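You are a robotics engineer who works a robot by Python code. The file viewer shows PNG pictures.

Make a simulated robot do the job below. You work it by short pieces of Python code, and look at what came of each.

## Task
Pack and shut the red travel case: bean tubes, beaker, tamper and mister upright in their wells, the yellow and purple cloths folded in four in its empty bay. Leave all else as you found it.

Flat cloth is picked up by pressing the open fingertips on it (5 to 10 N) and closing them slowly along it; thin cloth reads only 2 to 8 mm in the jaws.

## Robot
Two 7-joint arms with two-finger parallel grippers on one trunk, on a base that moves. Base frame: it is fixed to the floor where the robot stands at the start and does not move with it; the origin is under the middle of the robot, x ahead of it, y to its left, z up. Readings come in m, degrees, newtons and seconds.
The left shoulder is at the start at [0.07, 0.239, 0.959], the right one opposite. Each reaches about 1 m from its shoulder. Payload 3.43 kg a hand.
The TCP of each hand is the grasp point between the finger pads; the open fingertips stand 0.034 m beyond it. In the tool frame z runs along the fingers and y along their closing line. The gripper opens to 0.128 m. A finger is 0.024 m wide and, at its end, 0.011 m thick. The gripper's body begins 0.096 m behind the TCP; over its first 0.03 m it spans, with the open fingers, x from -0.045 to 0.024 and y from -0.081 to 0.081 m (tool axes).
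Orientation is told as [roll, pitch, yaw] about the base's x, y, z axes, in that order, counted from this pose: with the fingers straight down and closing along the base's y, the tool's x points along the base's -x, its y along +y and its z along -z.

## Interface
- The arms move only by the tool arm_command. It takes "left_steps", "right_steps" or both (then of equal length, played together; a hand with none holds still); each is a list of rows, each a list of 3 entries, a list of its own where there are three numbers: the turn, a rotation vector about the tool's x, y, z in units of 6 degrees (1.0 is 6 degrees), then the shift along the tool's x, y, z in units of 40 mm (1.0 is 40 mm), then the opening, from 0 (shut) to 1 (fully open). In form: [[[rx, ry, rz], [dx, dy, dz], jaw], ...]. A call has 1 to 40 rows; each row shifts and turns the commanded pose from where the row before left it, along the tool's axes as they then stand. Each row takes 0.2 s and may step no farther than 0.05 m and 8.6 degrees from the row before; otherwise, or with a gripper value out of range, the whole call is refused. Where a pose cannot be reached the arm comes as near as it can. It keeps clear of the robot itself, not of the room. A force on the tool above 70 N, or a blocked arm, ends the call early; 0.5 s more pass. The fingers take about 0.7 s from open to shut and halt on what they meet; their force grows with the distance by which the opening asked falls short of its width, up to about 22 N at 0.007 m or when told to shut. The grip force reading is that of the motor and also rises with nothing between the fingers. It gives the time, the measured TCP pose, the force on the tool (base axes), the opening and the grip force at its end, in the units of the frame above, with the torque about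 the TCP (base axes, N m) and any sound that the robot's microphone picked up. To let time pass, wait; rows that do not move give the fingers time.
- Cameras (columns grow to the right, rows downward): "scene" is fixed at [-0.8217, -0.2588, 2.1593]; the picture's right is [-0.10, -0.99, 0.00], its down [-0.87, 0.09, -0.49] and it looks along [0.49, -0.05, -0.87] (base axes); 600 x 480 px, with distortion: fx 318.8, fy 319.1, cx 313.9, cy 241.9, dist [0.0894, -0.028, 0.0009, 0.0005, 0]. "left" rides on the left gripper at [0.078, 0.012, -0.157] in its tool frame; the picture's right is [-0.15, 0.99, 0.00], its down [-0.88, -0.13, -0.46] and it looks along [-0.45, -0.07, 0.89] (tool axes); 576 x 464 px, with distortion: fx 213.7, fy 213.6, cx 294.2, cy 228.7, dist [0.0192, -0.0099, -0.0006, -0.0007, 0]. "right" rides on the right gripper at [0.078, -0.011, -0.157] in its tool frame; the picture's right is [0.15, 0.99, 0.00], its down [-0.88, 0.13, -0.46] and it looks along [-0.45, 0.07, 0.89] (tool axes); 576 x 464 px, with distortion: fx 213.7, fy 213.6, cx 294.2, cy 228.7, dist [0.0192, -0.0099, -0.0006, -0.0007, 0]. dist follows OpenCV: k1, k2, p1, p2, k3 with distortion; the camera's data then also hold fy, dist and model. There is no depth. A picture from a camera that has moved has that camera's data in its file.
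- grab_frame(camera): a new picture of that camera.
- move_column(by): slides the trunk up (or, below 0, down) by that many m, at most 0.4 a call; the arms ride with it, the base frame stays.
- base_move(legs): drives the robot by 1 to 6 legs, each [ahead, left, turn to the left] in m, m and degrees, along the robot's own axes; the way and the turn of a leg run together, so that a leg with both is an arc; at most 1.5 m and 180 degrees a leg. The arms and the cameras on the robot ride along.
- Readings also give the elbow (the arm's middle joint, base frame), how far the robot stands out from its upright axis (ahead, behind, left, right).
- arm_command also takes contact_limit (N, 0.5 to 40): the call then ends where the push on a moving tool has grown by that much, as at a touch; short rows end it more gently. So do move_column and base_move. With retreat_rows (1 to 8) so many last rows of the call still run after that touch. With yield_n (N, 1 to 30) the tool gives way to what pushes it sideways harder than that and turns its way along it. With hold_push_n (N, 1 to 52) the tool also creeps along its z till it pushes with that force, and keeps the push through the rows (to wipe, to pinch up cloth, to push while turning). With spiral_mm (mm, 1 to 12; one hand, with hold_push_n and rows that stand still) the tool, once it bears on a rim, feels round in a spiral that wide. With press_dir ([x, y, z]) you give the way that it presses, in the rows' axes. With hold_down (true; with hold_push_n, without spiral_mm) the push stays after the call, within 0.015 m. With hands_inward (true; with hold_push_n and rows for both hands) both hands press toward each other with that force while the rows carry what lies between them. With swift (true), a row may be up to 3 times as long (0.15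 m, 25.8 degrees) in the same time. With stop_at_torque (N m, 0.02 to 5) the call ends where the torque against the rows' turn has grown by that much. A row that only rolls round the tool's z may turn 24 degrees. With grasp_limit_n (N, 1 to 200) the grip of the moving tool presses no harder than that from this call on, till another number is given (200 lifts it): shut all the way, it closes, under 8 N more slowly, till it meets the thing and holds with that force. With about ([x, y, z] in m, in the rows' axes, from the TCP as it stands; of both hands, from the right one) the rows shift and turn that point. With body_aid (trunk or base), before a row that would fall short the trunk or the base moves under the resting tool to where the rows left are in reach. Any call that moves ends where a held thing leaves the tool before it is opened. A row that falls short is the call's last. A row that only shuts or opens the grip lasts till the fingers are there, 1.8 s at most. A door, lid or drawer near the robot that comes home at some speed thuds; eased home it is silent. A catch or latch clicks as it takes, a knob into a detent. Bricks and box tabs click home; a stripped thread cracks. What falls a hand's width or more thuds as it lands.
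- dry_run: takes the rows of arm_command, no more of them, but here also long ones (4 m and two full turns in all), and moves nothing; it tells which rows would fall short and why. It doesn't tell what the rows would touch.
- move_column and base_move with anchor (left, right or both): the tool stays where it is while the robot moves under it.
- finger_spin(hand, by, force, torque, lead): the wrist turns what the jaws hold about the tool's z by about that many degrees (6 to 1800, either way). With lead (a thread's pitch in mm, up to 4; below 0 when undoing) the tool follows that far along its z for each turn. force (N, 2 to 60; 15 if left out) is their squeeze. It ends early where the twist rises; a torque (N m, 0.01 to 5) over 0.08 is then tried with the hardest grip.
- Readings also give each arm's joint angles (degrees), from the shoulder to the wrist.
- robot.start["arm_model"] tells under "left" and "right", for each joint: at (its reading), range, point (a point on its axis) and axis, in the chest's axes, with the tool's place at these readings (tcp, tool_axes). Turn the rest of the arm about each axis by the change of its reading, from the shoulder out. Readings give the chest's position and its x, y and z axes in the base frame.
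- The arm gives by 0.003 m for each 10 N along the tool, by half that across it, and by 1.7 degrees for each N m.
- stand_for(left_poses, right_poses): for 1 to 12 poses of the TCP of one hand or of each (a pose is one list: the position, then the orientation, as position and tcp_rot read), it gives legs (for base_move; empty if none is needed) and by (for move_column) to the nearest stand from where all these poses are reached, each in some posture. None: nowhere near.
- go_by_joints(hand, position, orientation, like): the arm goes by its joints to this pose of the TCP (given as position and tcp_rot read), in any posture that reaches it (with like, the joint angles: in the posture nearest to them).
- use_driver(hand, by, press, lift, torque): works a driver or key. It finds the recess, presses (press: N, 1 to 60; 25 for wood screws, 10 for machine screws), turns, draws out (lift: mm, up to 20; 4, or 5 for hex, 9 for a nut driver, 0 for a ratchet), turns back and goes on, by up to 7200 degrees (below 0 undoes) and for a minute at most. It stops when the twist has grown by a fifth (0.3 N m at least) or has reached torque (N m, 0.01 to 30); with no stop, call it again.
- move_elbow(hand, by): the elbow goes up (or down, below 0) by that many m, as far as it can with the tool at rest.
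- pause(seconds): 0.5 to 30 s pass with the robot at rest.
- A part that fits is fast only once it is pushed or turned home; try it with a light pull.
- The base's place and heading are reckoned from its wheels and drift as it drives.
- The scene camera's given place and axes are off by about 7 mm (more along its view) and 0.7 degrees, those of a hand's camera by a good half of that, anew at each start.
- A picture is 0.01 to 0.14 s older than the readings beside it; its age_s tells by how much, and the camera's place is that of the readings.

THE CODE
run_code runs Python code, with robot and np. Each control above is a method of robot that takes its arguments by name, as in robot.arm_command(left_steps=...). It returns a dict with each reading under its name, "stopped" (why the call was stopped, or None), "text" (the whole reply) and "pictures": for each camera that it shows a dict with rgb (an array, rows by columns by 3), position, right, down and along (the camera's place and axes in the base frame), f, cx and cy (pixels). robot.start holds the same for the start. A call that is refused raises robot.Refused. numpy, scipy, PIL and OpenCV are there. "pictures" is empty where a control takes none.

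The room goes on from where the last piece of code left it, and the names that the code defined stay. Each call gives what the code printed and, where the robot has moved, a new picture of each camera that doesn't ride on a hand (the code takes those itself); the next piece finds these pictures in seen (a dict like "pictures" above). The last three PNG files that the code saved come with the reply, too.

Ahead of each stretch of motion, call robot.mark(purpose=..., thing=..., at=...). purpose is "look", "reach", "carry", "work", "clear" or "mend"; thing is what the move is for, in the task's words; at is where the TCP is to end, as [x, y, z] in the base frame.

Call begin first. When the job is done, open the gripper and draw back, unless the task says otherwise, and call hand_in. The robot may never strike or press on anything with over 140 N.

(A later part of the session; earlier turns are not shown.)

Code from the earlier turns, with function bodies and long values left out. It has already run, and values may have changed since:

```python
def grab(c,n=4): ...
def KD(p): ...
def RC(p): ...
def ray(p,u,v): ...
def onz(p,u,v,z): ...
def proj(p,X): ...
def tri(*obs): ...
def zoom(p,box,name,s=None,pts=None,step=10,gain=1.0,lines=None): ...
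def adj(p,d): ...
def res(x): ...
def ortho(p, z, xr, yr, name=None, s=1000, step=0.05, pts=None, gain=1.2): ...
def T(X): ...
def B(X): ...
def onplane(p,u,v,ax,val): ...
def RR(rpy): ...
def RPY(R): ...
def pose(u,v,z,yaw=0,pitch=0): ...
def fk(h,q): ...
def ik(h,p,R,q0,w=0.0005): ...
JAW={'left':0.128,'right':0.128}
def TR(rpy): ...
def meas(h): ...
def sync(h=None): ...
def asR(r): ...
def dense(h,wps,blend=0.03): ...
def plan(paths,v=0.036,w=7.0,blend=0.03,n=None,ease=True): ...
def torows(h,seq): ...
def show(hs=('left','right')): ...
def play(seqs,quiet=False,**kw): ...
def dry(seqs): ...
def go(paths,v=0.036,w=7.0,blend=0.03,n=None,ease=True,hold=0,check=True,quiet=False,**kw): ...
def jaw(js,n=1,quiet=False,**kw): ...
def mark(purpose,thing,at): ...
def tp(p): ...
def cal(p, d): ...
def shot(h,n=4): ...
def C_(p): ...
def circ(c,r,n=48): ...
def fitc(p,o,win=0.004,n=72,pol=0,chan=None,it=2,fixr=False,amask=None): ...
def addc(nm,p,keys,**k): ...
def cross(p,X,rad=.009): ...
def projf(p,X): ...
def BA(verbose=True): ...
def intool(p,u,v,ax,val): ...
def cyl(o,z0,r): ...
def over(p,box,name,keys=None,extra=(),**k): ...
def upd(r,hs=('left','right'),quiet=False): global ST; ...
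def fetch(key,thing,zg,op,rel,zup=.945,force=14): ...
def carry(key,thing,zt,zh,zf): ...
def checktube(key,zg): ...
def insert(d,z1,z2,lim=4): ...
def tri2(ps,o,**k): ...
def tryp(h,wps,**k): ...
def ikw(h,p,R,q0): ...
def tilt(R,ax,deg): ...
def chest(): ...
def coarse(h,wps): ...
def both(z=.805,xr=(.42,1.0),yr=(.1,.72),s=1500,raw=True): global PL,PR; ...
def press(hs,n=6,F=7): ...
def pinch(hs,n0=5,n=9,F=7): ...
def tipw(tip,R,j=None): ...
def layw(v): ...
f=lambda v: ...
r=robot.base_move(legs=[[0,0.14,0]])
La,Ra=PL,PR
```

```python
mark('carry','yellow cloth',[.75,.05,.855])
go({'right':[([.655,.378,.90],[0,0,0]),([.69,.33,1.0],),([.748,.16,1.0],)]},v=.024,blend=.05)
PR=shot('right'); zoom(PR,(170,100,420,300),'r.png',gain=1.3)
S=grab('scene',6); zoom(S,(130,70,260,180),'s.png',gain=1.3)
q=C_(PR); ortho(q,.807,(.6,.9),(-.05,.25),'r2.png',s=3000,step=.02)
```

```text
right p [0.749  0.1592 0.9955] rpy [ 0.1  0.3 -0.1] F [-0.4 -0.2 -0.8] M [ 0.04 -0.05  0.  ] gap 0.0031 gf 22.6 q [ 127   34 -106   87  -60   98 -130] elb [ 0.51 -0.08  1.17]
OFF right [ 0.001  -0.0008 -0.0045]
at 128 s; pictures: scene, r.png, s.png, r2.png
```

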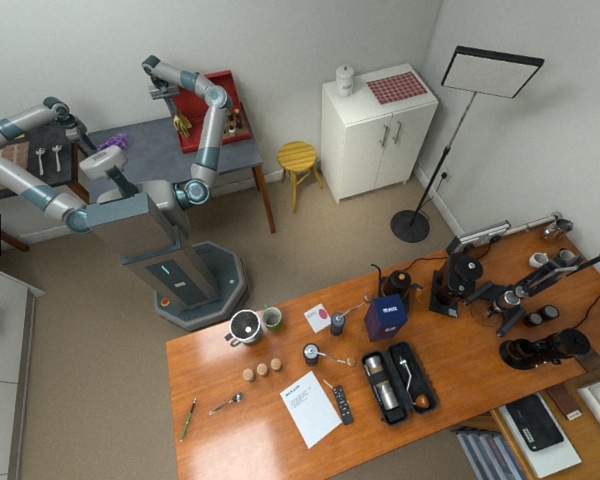

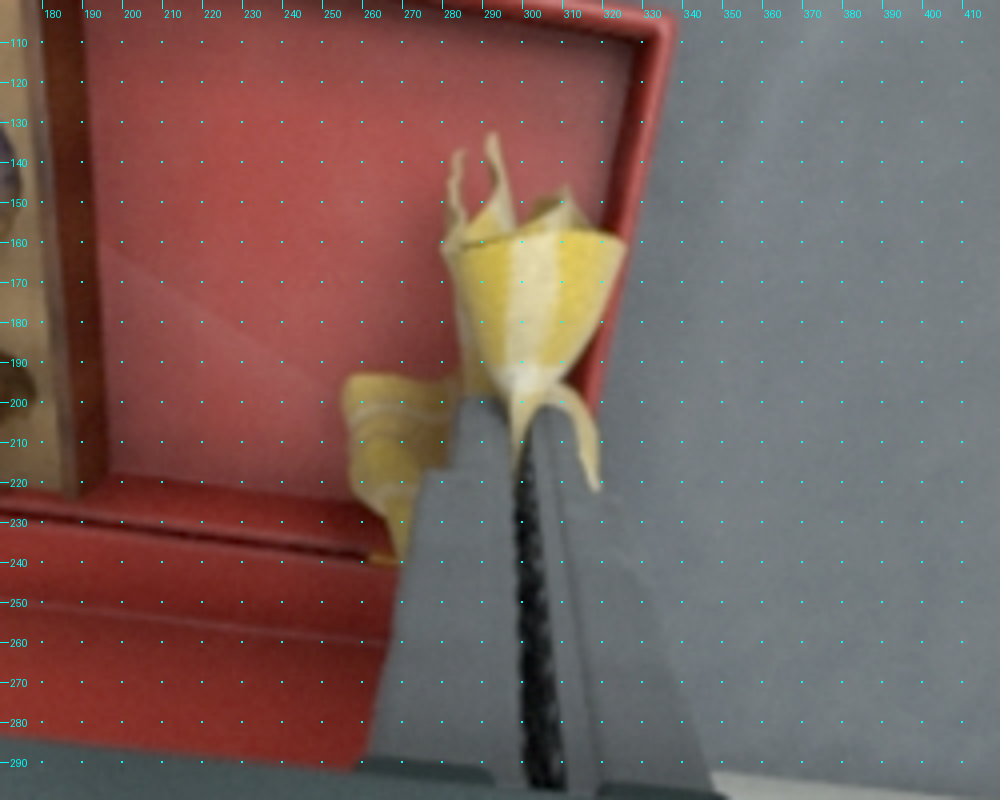

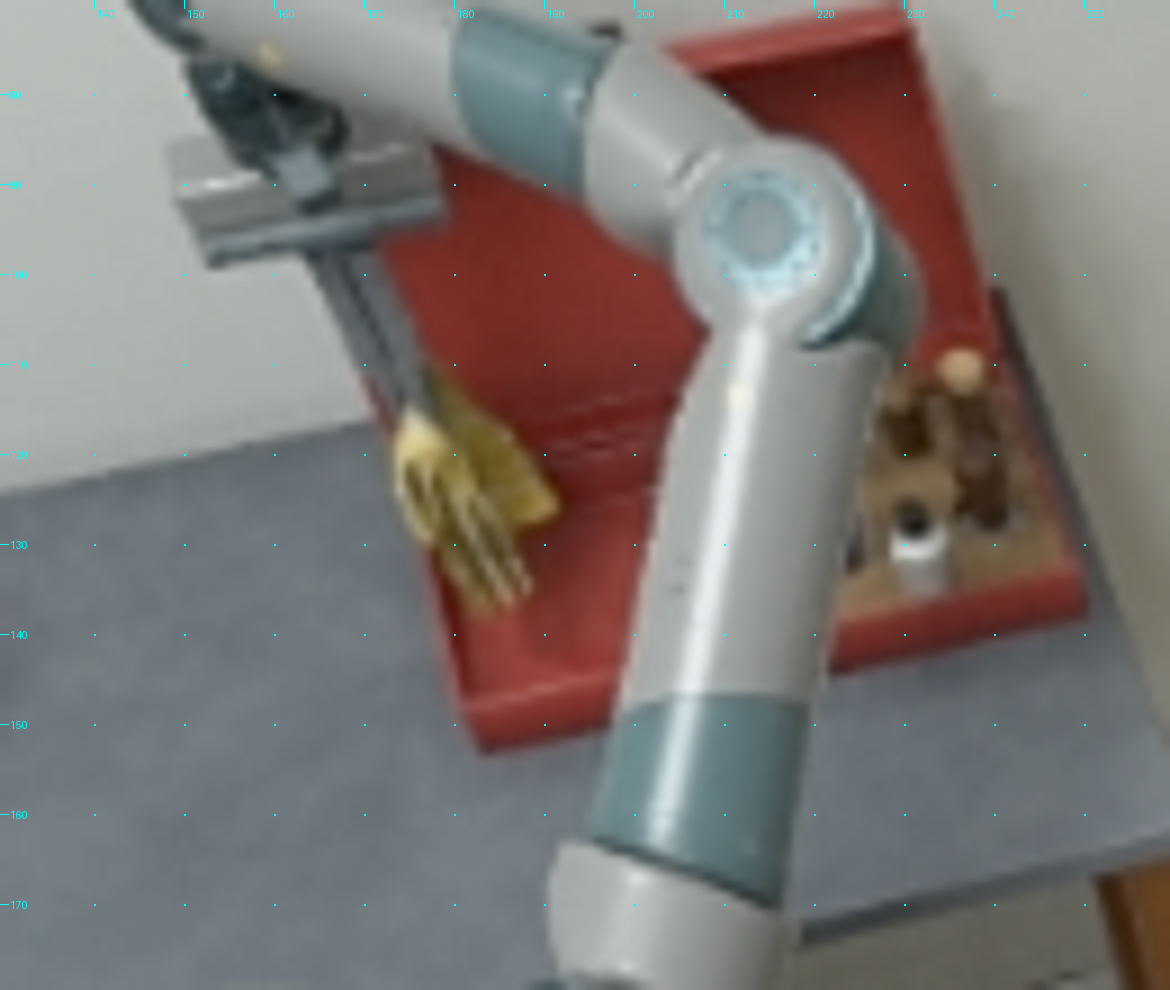

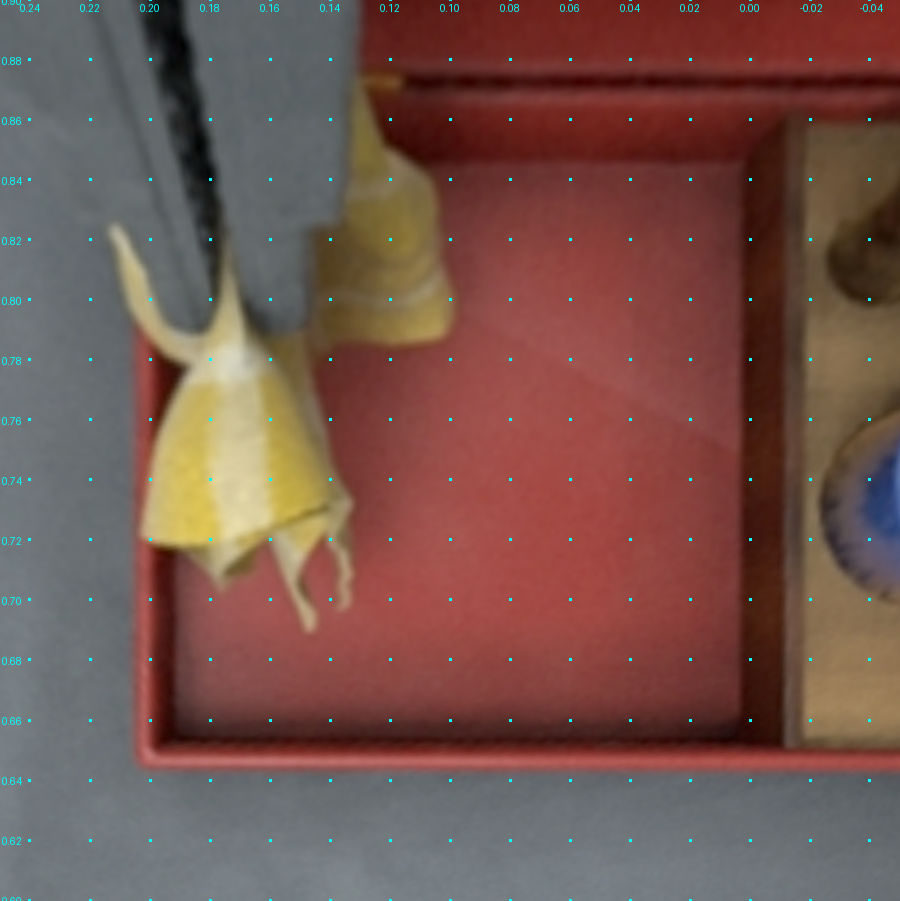

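```python
tl=lambda d:tilt([0,0,0],[1,0,0],d)
print(tl(18)[:,2])
U=.75
wps=[tipw([U,.150,.935],tl(0)),tipw([U,.135,.915],tl(3)),tipw([U,.10,.888],tl(9)),tipw([U,.066,.852],tl(15)),tipw([U,.047,.824],tl(18))]
go({'right':wps},v=.016,w=4)
PR=shot('right'); zoom(PR,(220,80,470,280),'r.png',gain=1.3)
q=C_(PR); ortho(q,.81,(.6,.9),(-.05,.25),'r2.png',s=3000,step=.02)
```

```text
[ 0.      0.309  -0.9511]
  right p [0.7504 0.0369 0.8565] rpy [17.9  0.   0.1] F [-0.3  0.4  1.3] M [-0.1  -0.05 -0.01] gap 0.0031 gf 21.9 q [ 114   56 -106   93  -62   83 -146] elb [ 0.45 -0.2   1.06]
at 131 s; pictures: scene, r.png, r2.png
```

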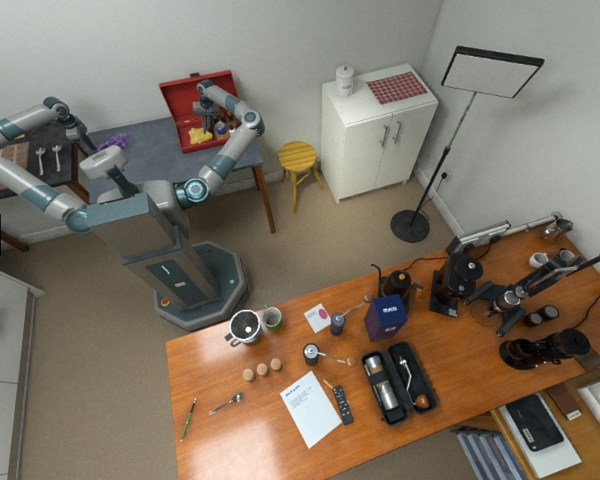

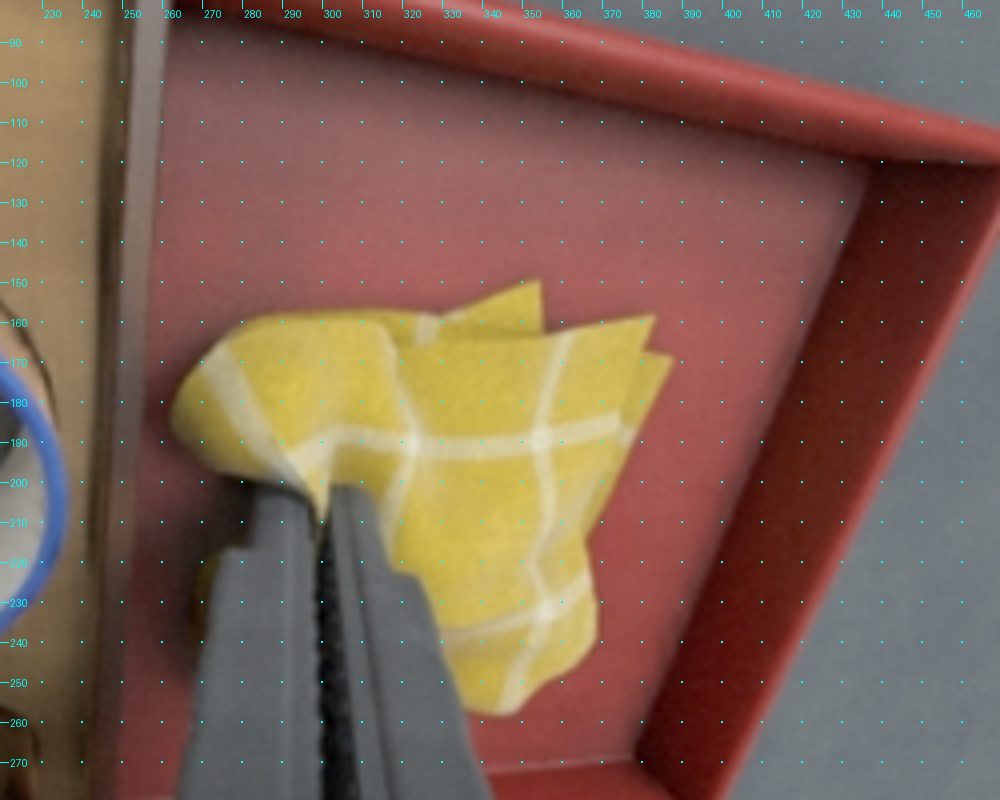

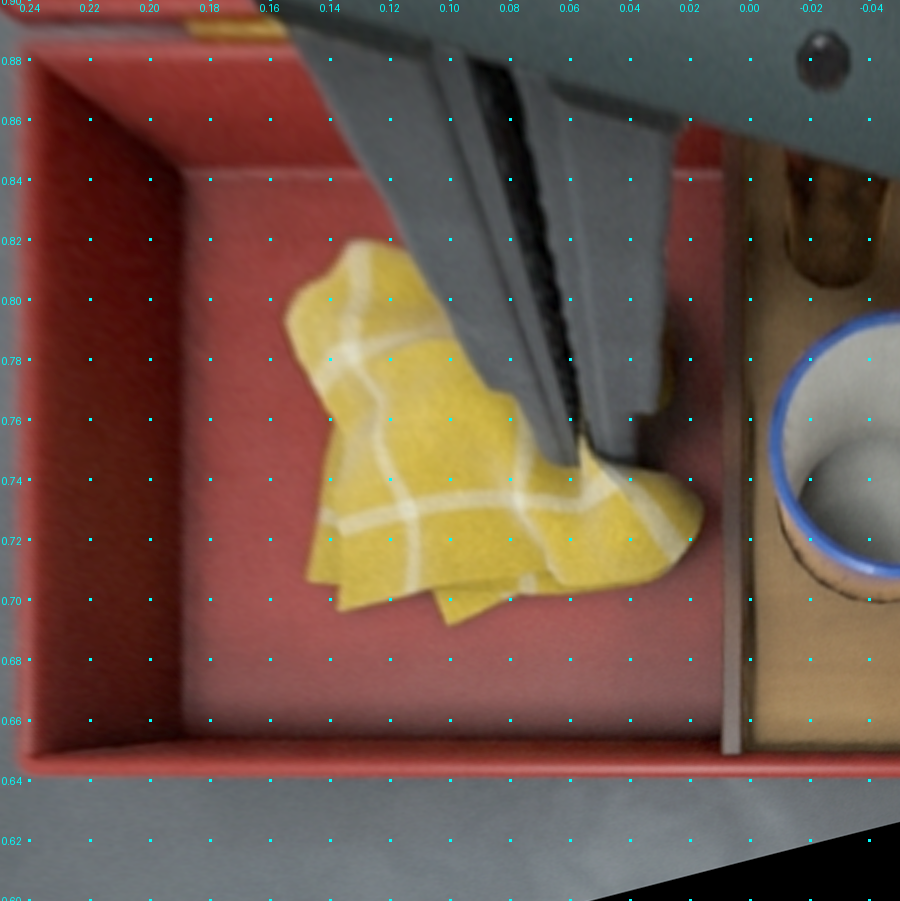

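```python
mark('mend','yellow cloth',[.75,.27,.965])
wps=[tipw([U,.085,.885],tl(10)),tipw([U,.15,.965],tl(3)),tipw([U,.23,.972],tl(0)),tipw([U,.28,.945],tl(0)),tipw([U,.275,.918],tl(3))]
go({'right':wps},v=.024,w=4)
PR=shot('right'); zoom(PR,(170,100,420,300),'r3.png',gain=1.3)
mark('carry','yellow cloth',[.75,.037,.856])
wps=[tipw([U,.238,.895],tl(10)),tipw([U,.19,.878],tl(18)),tipw([U,.125,.868],tl(20)),tipw([U,.08,.85],tl(20)),tipw([U,.047,.824],tl(18))]
go({'right':wps},v=.014,w=4)
PR=shot('right'); zoom(PR,(220,80,470,280),'r.png',gain=1.3)
q=C_(PR); ortho(q,.81,(.6,.9),(-.05,.25),'r2.png',s=3000,step=.02)
```

```text
right p [0.7498 0.2732 0.9514] rpy [3.  0.  0.2] F [-0.3  0.5  0.3] M [-0.06 -0.04  0.02] gap 0.0031 gf 22.2 q [ 123   25 -105   89  -59   88 -121] elb [ 0.55 -0.02  1.17]
  right p [0.75   0.0361 0.8565] rpy [18.2  0.   0.3] F [-0.6 -0.2  0.5] M [ 0.04 -0.08 -0.02] gap 0.0031 gf 22.0 q [ 113   56 -104   93  -62   84 -146] elb [ 0.45 -0.2   1.05]
at 141 s; pictures: scene, r3.png, r.png, r2.png
```

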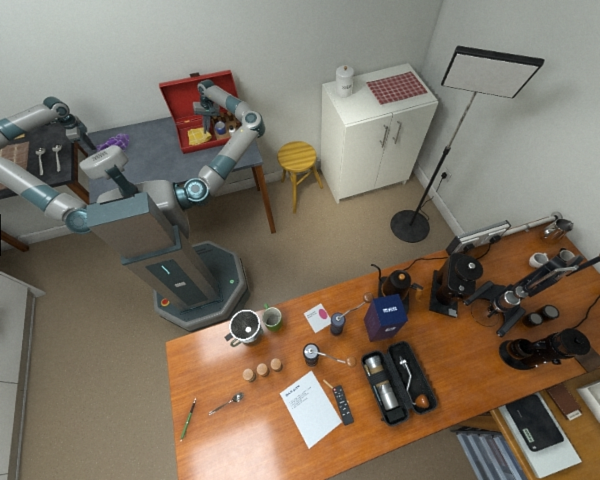

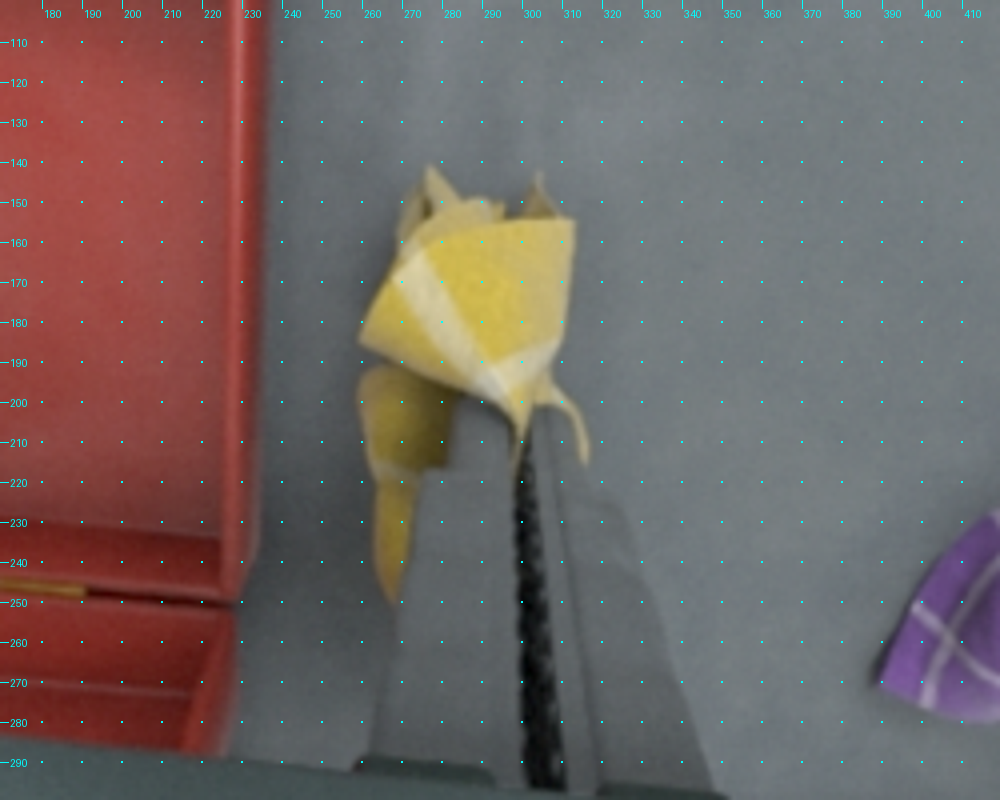

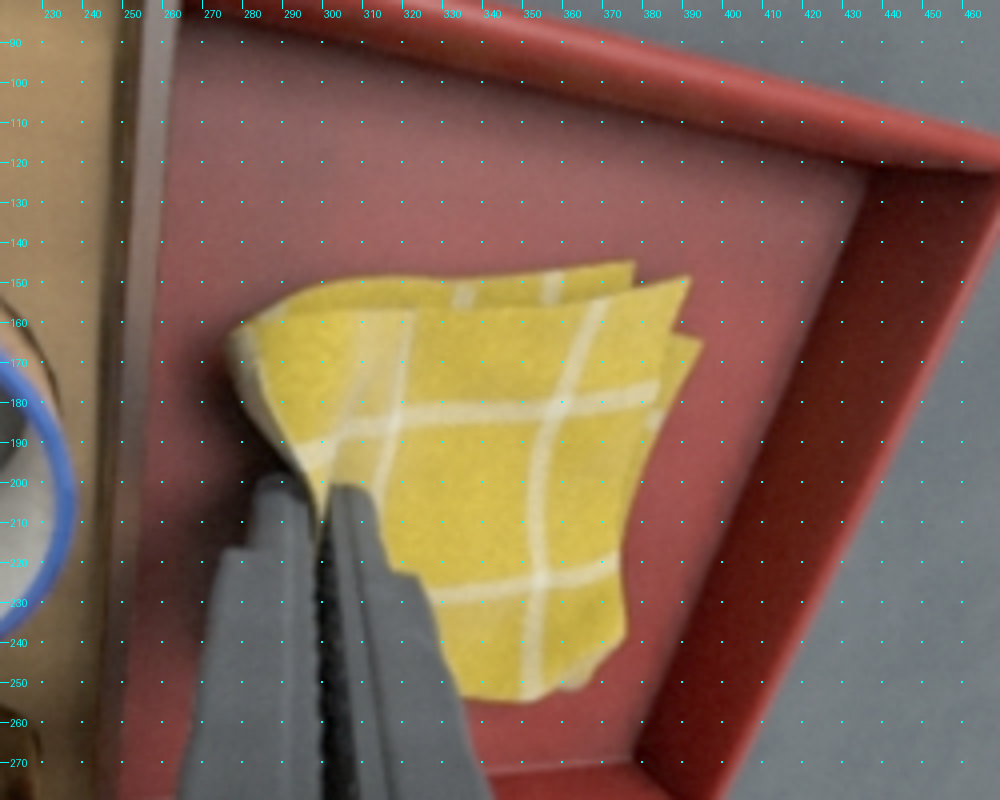

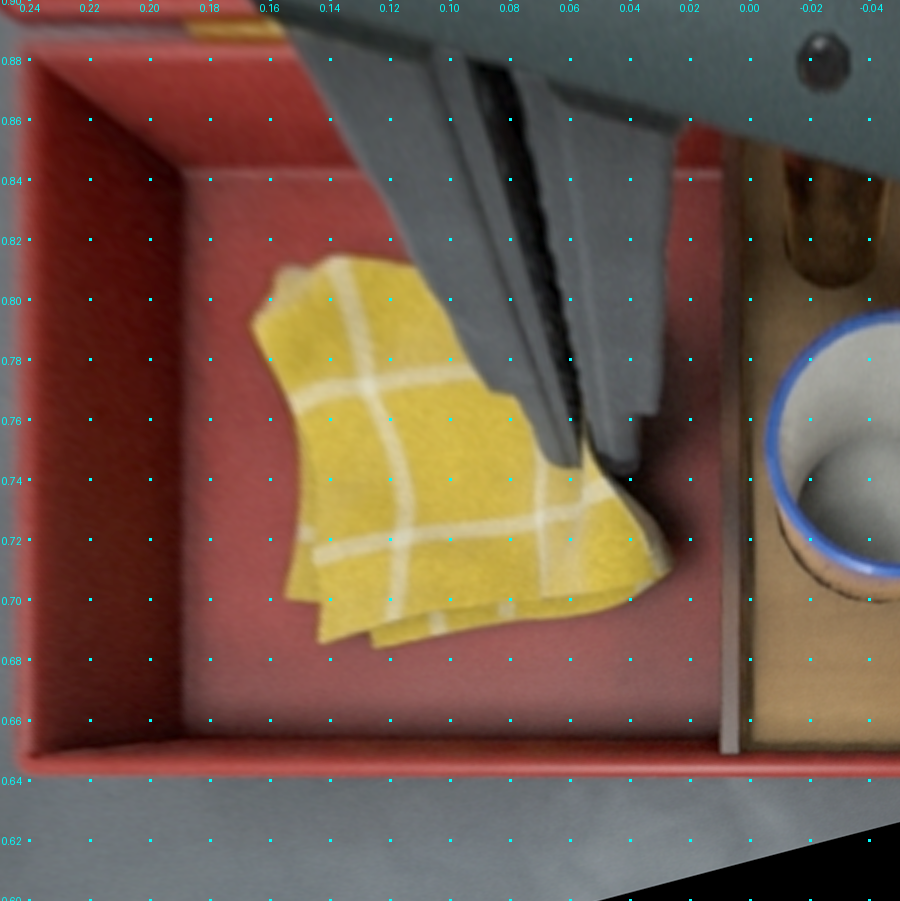

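```python
mark('clear','yellow cloth',[.75,.08,.96])
jaw({'right':.027},n=1,quiet=True)
go({'right':[tipw([U,.043,.845],tl(15),.027),tipw([U,.045,.885],tl(8),.03),([U,.09,.965],tl(0),.04)]},v=.025,blend=.015)
PR=shot('right'); zoom(PR,(200,80,450,280),'r.png',gain=1.3); Ry=PR
q=C_(PR); ortho(q,.815,(.6,.9),(-.05,.25),'r2.png',s=3000,step=.02)
S=grab('scene',6); zoom(S,(130,70,260,180),'s.png',gain=1.3)
```

```text
right p [0.75   0.0907 0.966 ] rpy [0.1 0.  0.2] F [-0.2 -0.4 -0.4] M [ 0.09 -0.02  0.02] gap 0.0391 gf 0.1 q [ 125   42 -106   90  -65   98 -135] elb [ 0.49 -0.12  1.14]
at 144 s; pictures: scene, r.png, r2.png, s.png
```

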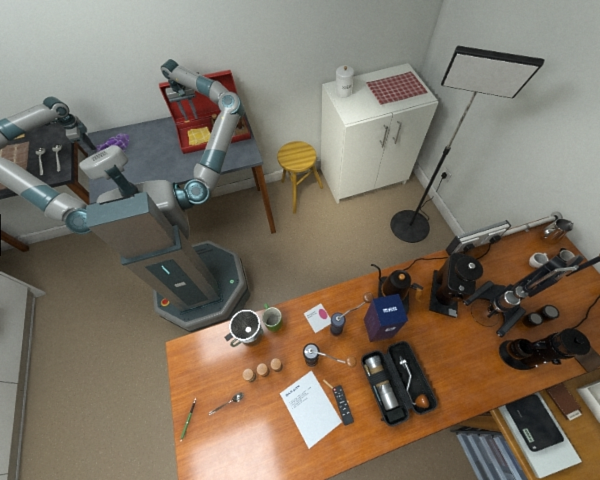

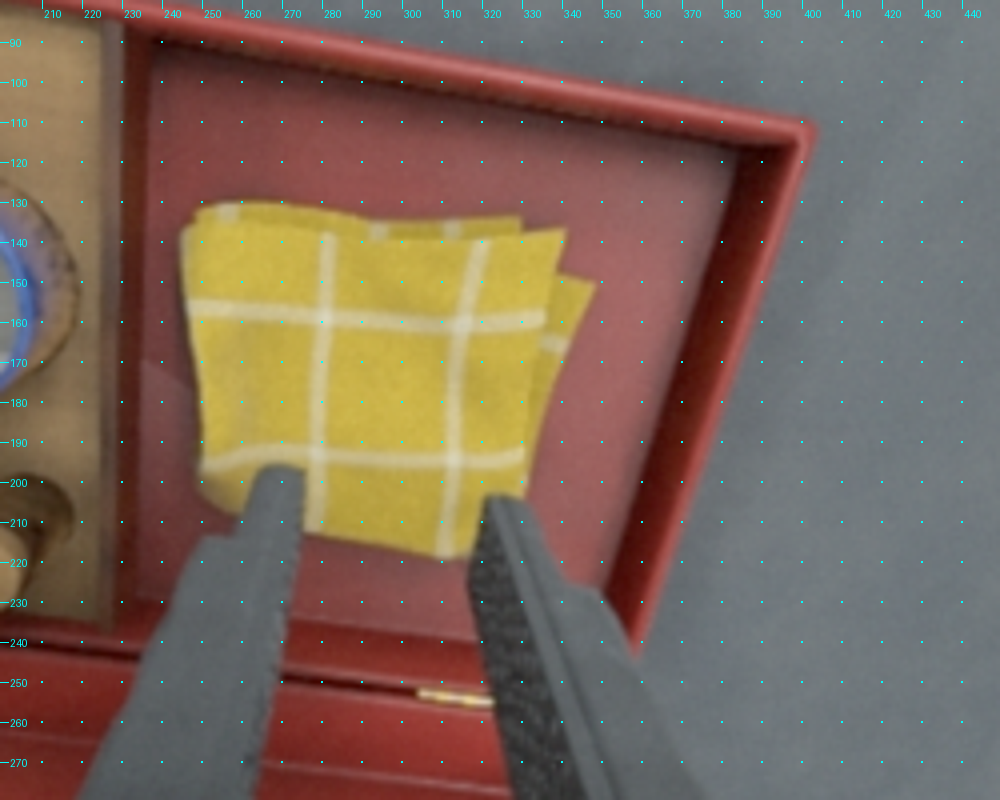

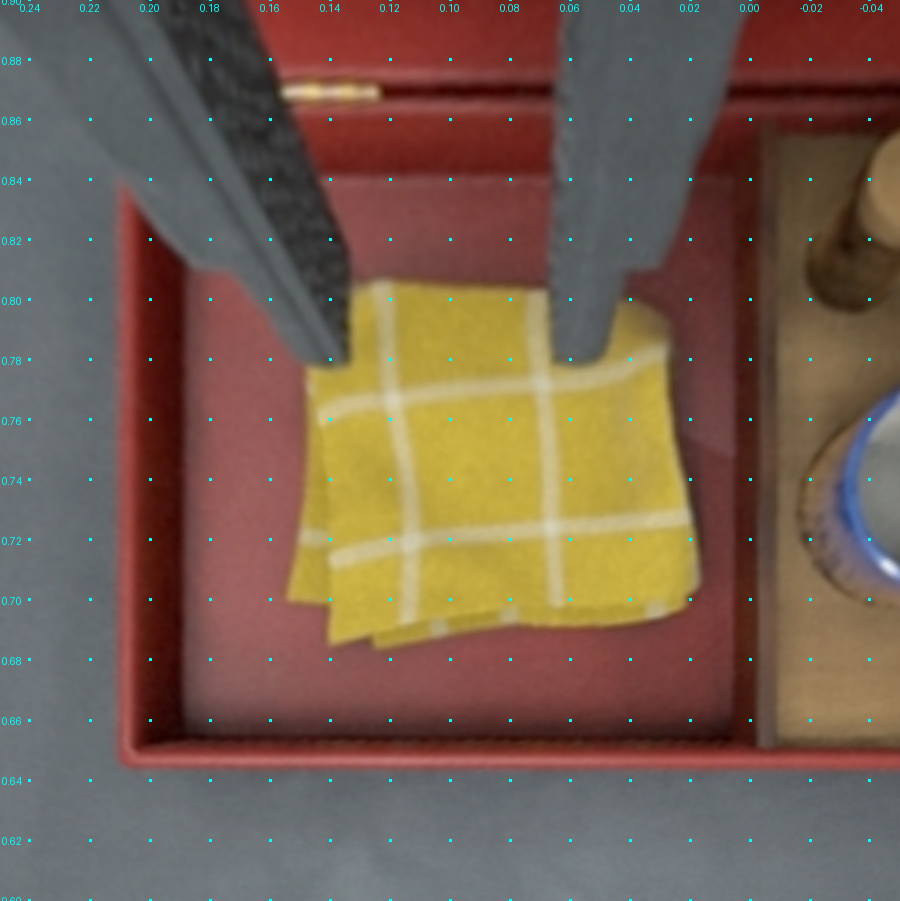

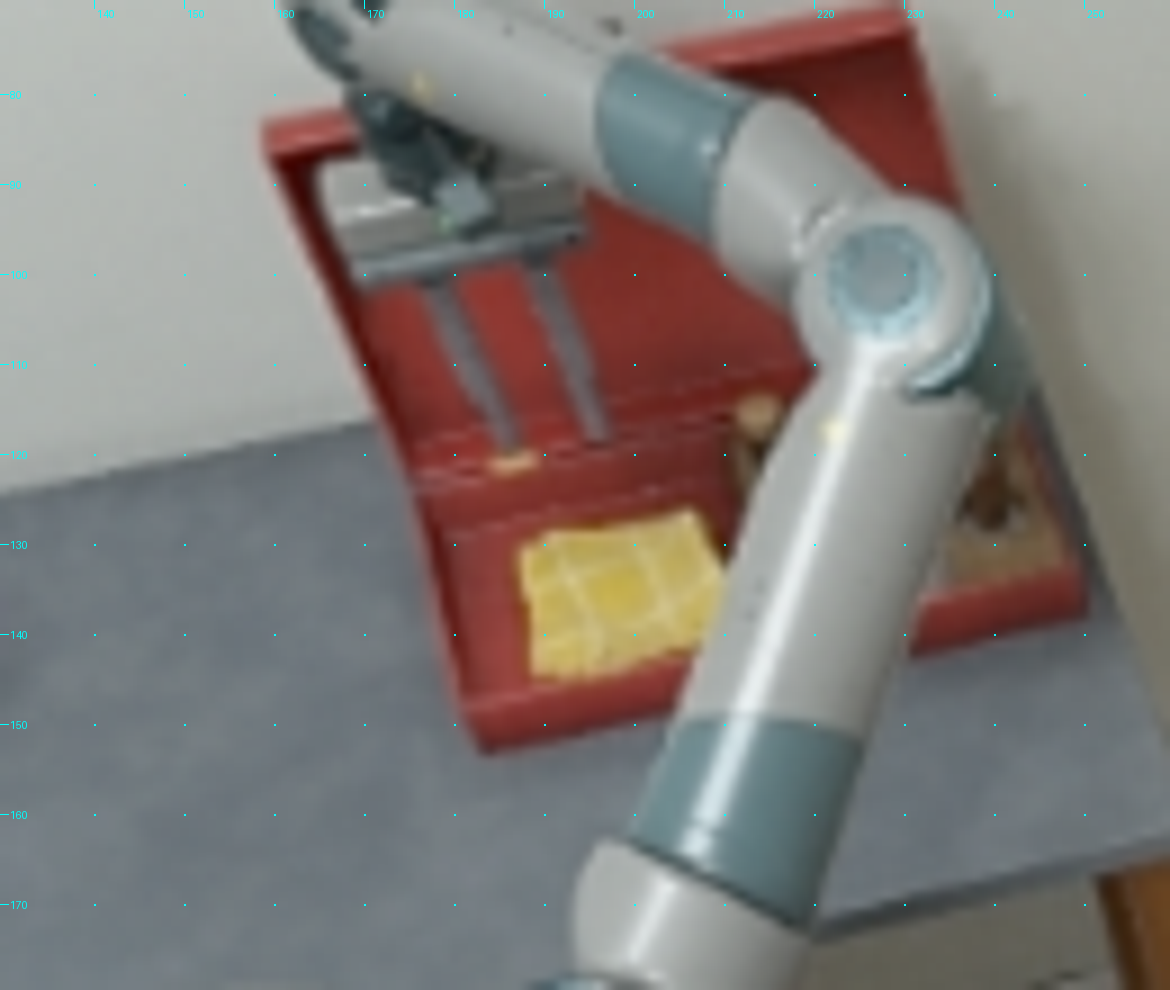

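```python
Lb=shot('left',8)
ortho(C_(Lb),.804,(.70,.92),(.44,.67),'l.png',s=4500,step=.01,gain=1.6)
ortho(C_(Ra),.804,(.70,.92),(.44,.67),'r.png',s=4500,step=.01,gain=1.6)
ortho(C_(R1t),.804,(.70,.92),(.44,.67),'r2.png',s=4500,step=.01,gain=1.6)
print(C_(Lb)['position'],C_(Ra)['position'],C_(R1t)['position'])
```

```text
[0.7076 0.6811 1.085 ] [0.6756 0.5    1.0797] [0.5728 0.1078 1.2861]
at 144 s; pictures: l.png, r.png, r2.png
```

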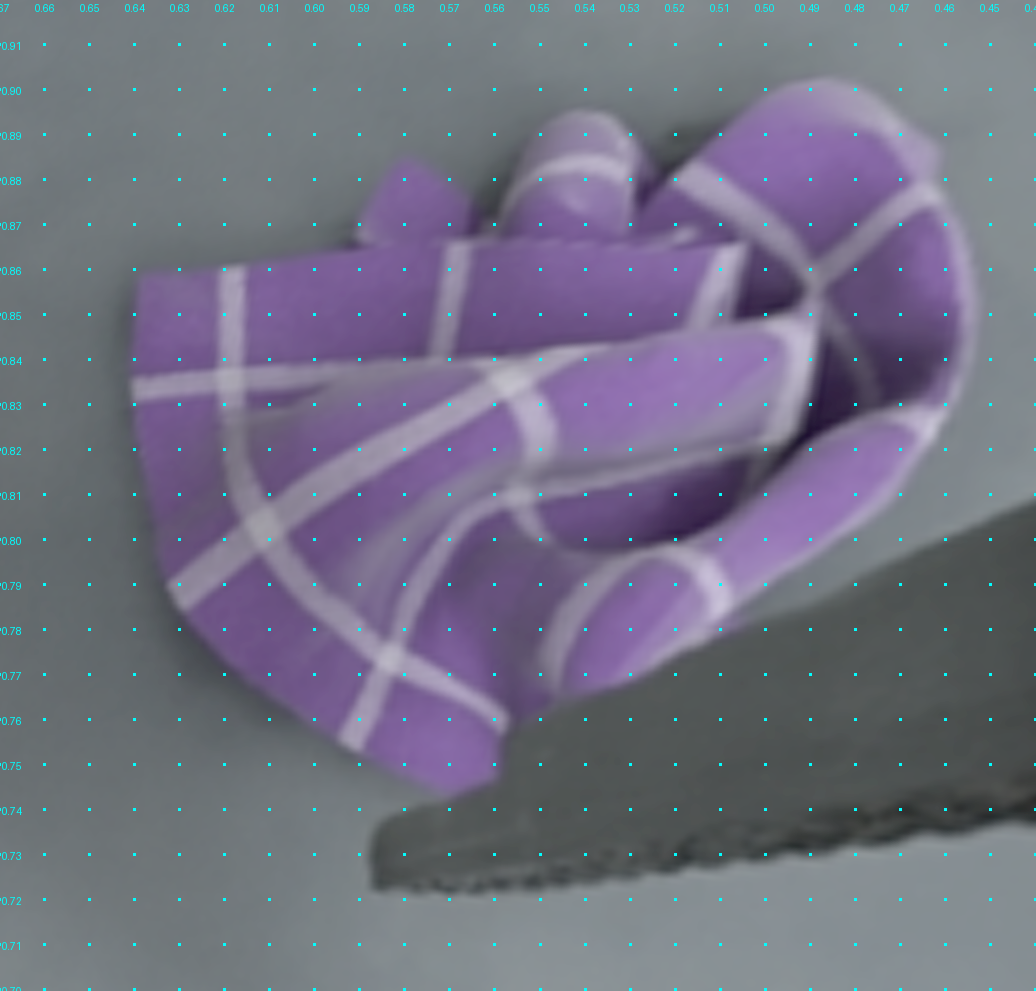

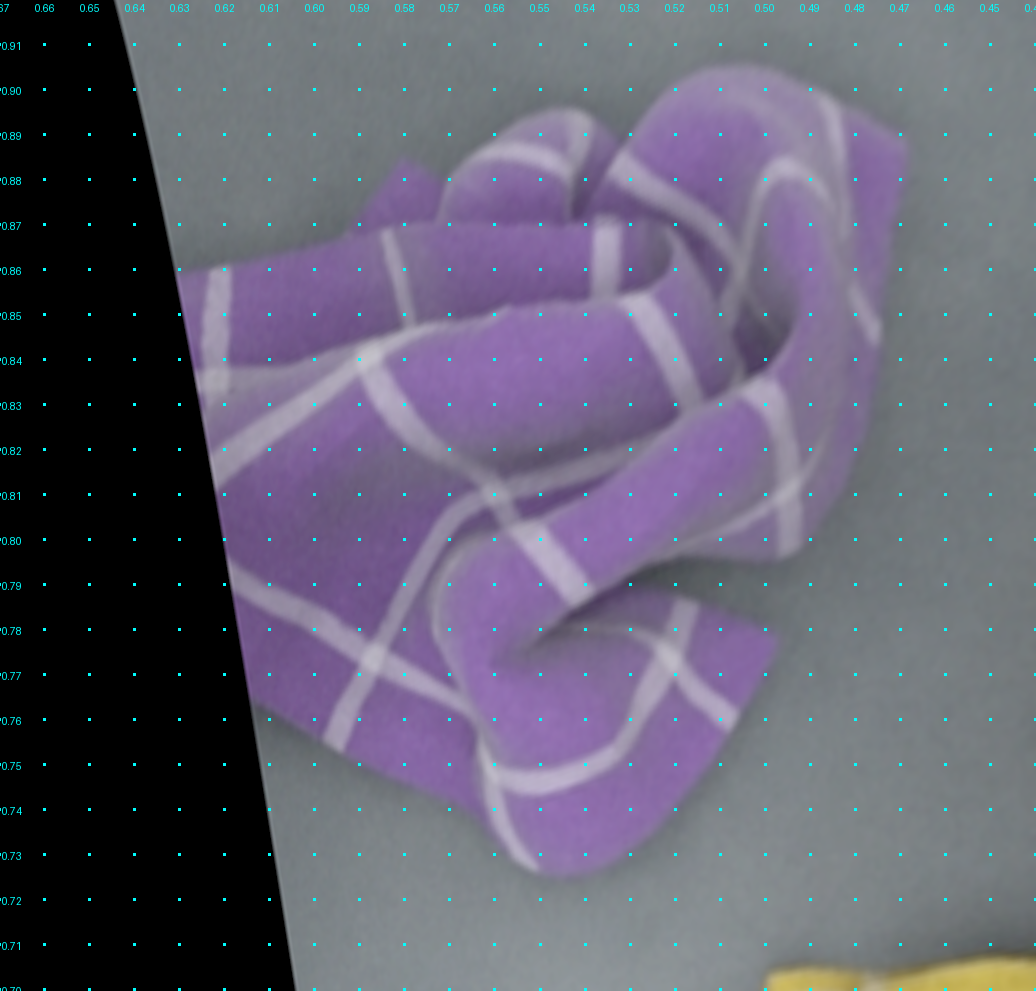

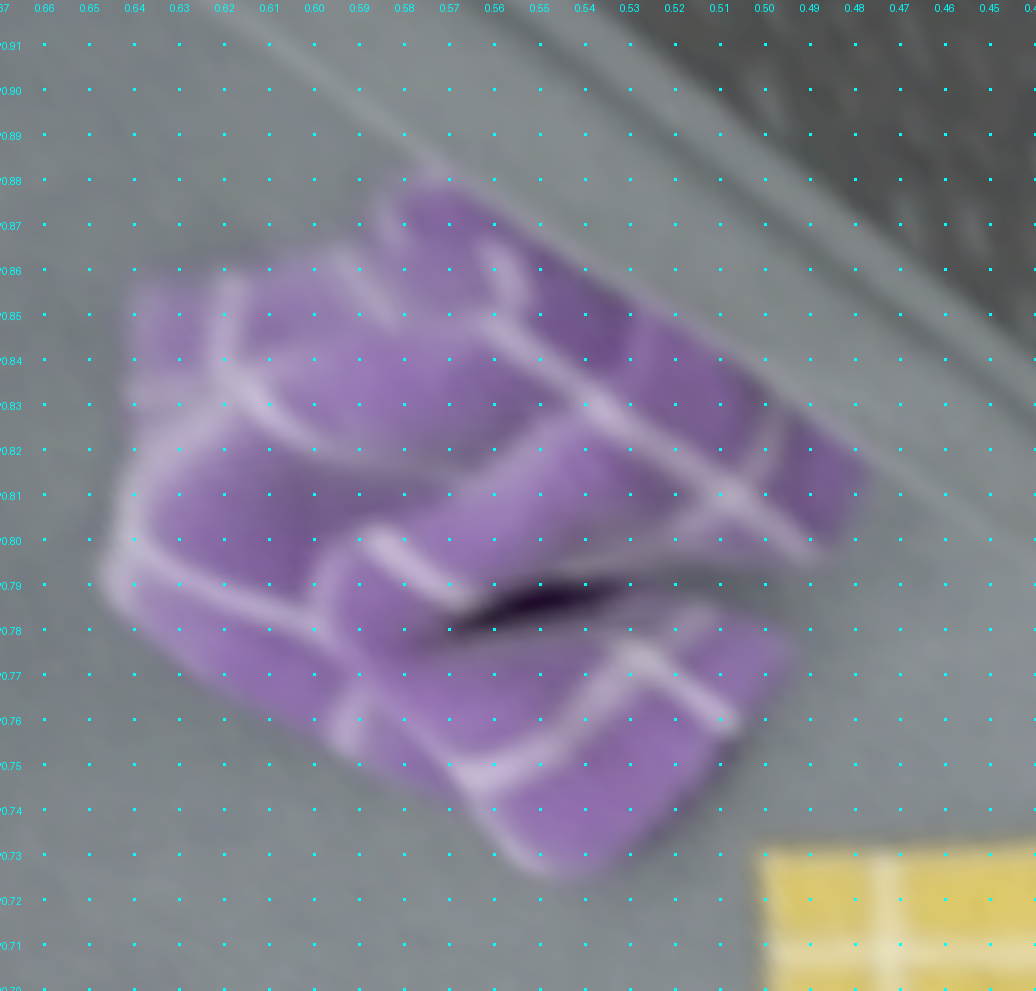

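```python
print('neighbour corner',tri((C_(L1t),272.5,67.5),(C_(La),71.3,115.3)))
yaw=50; ey=np.array([-np.sin(np.radians(yaw)),np.cos(np.radians(yaw)),0]); ex=np.array([ey[1],-ey[0],0])
A=np.array([.774,.510,0]); C2c=A+ey*(.0055+.017); print(C2c, A+ey*.045)
pre=C2c-ex*.02
mark('reach','purple cloth',[C2c[0],C2c[1],.836])
go({'right':[([.72,.30,.965],[0,0,20],.036),([pre[0],pre[1],.92],[0,0,yaw],.034),([pre[0],pre[1],.862],)],
    'left':[([.78,.66,.945],[0,0,-90],.04),([.832,.675,.935],None,.034),([.832,.675,.93],)]},blend=.03)
both(z=.804,xr=(.70,.92),yr=(.44,.67),s=4500)
ortho(C_(PR),.804,(.70,.92),(.44,.67),'r.png',s=4500,step=.01,gain=1.6,pts=[A+ey*a+ex*b for a in (-.0055,.0055,.0395,.0505) for b in (-.012,.012)])
ortho(C_(PL),.804,(.70,.92),(.44,.67),'l.png',s=4500,step=.01,gain=1.6,pts=[A+ey*a+ex*b for a in (-.0055,.0055,.0395,.0505) for b in (-.012,.012)])
```

```text
neighbour corner (array([0.5361, 0.7125, 0.8971]), [0.0012, 0.0012])
[0.7568 0.5245 0.    ] [0.7395 0.5389 0.    ]
  right p [0.7425 0.5096 0.8619] rpy [ 0.1  0.1 50.3] F [-0.1  0.1  0.4] M [ 0.01 -0.02  0.  ] gap 0.0333 gf 0.2 q [ 111   -4  -99   72  -67   87 -158] elb [0.61 0.2  1.1 ]
  left p [0.832  0.6755 0.9295] rpy [  0.1  -0.2 -89.8] F [-0.1  0.1  0.5] M [-0.02 -0.01 -0.01] gap 0.0333 gf 0.1 q [-56 145  62  74 118 -90 -56] elb [0.53 0.84 1.15]
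at 148 s; pictures: scene, raw.png, r.png, l.png
```

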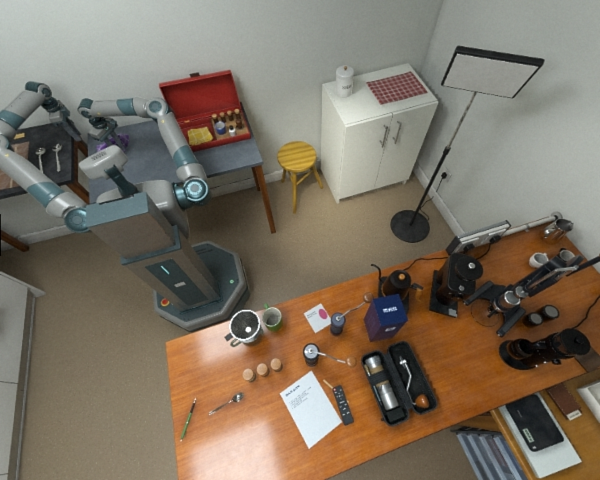

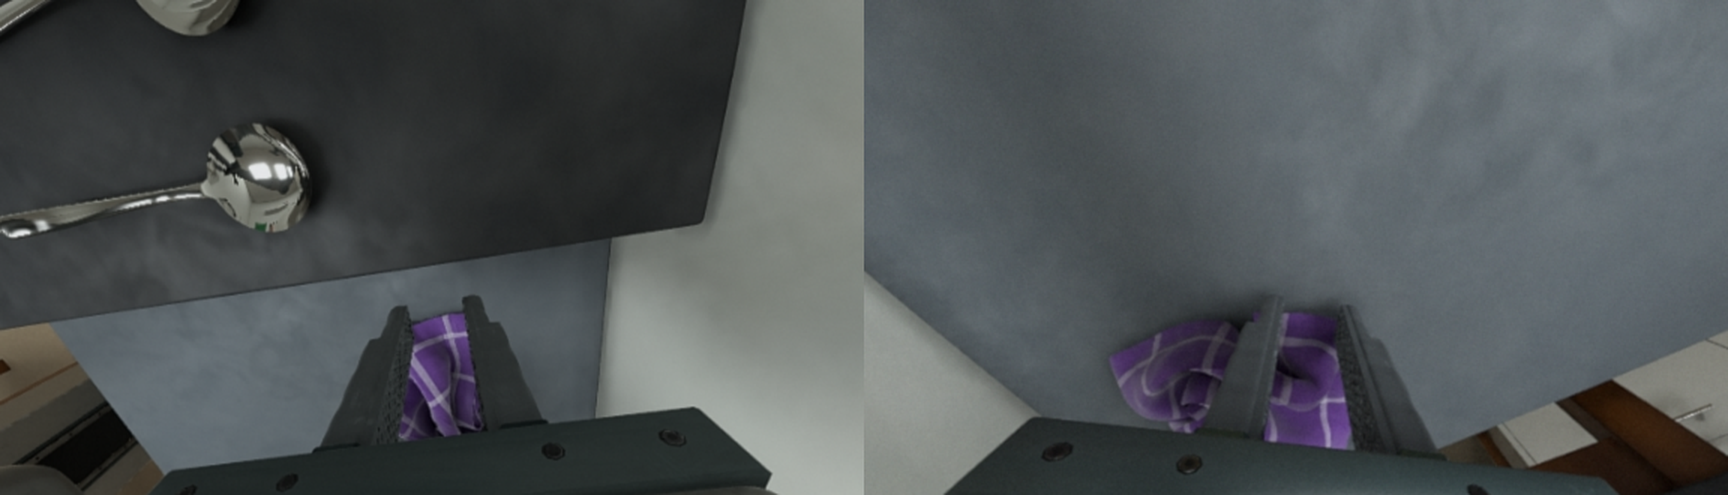

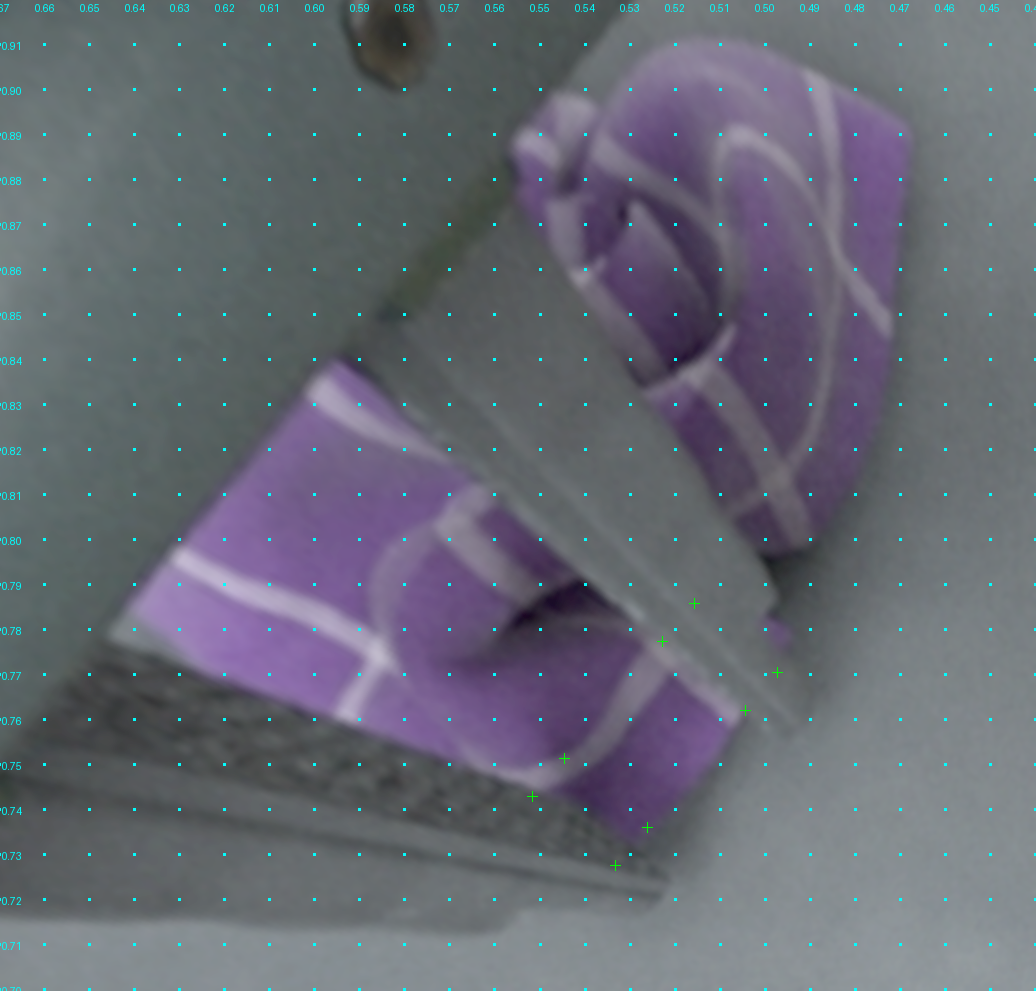

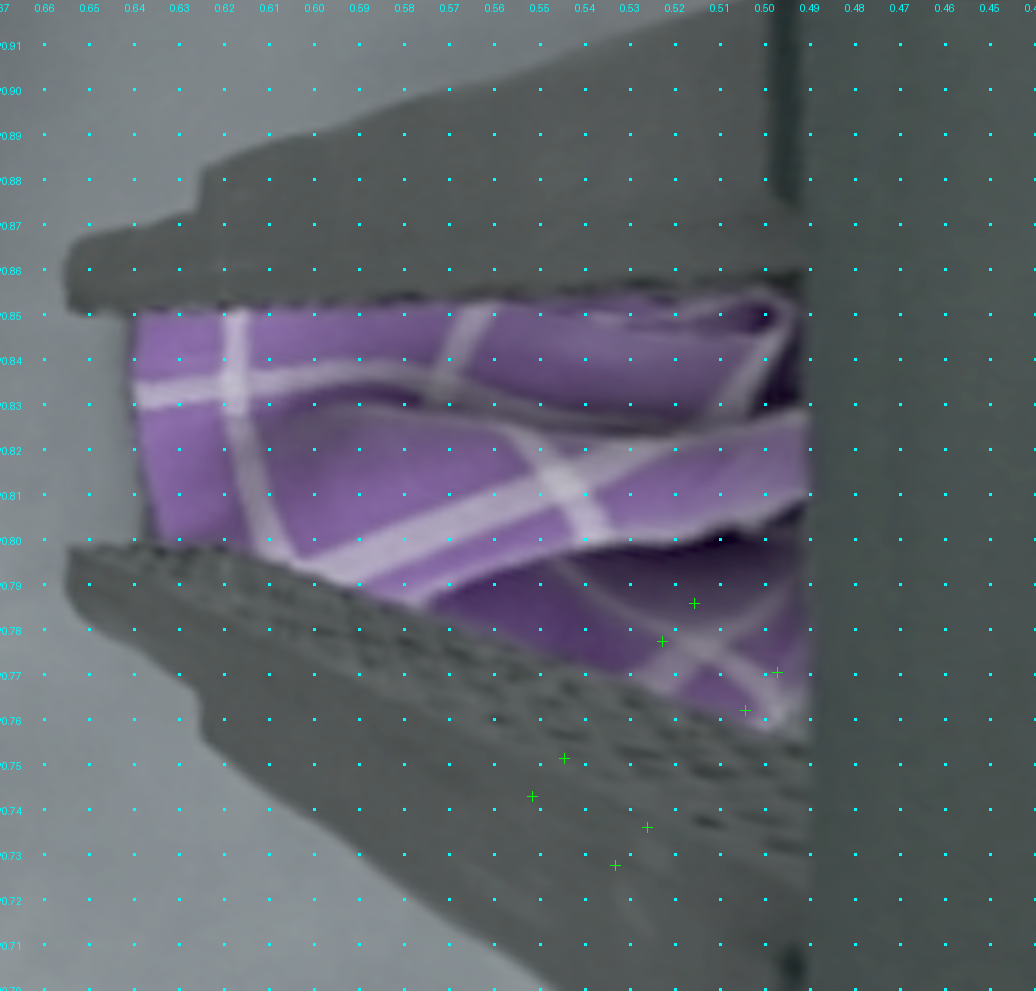

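```python
P2=C2c-ex*.001
go({'right':[([P2[0],P2[1],.858],[0,0,yaw]),([P2[0],P2[1],.841],)]},v=.012,blend=.006)
mark('work','purple cloth',[P2[0],P2[1],.835])
pinch(['right'],n0=6,n=6,F=7)
PR=shot('right'); zoom(PR,(170,150,380,310),'r.png',gain=1.6)
PL=shot('left'); zoom(PL,(220,170,380,310),'l.png',gain=1.6)
```

```text
right p [0.7556 0.5238 0.8413] rpy [ 0.1  0.2 50.3] F [-0.8 -0.2 -0.1] M [ 0.05 -0.14  0.  ] gap 0.0333 gf 0.0 q [ 108   -6 -100   67  -69   87 -160] elb [0.61 0.21 1.09]
  right p [0.7549 0.5239 0.8358] rpy [ 0.2 -0.3 50.4] F [-1.   0.6  6.6] M [ 0.16 -0.08  0.  ] gap 0.0058 gf 2.3 q [ 108   -6 -100   68  -69   86 -159] elb [0.61 0.21 1.08]
[('right', [-0.74, 0.08, 6.48])]
at 157 s; pictures: scene, r.png, l.png
```

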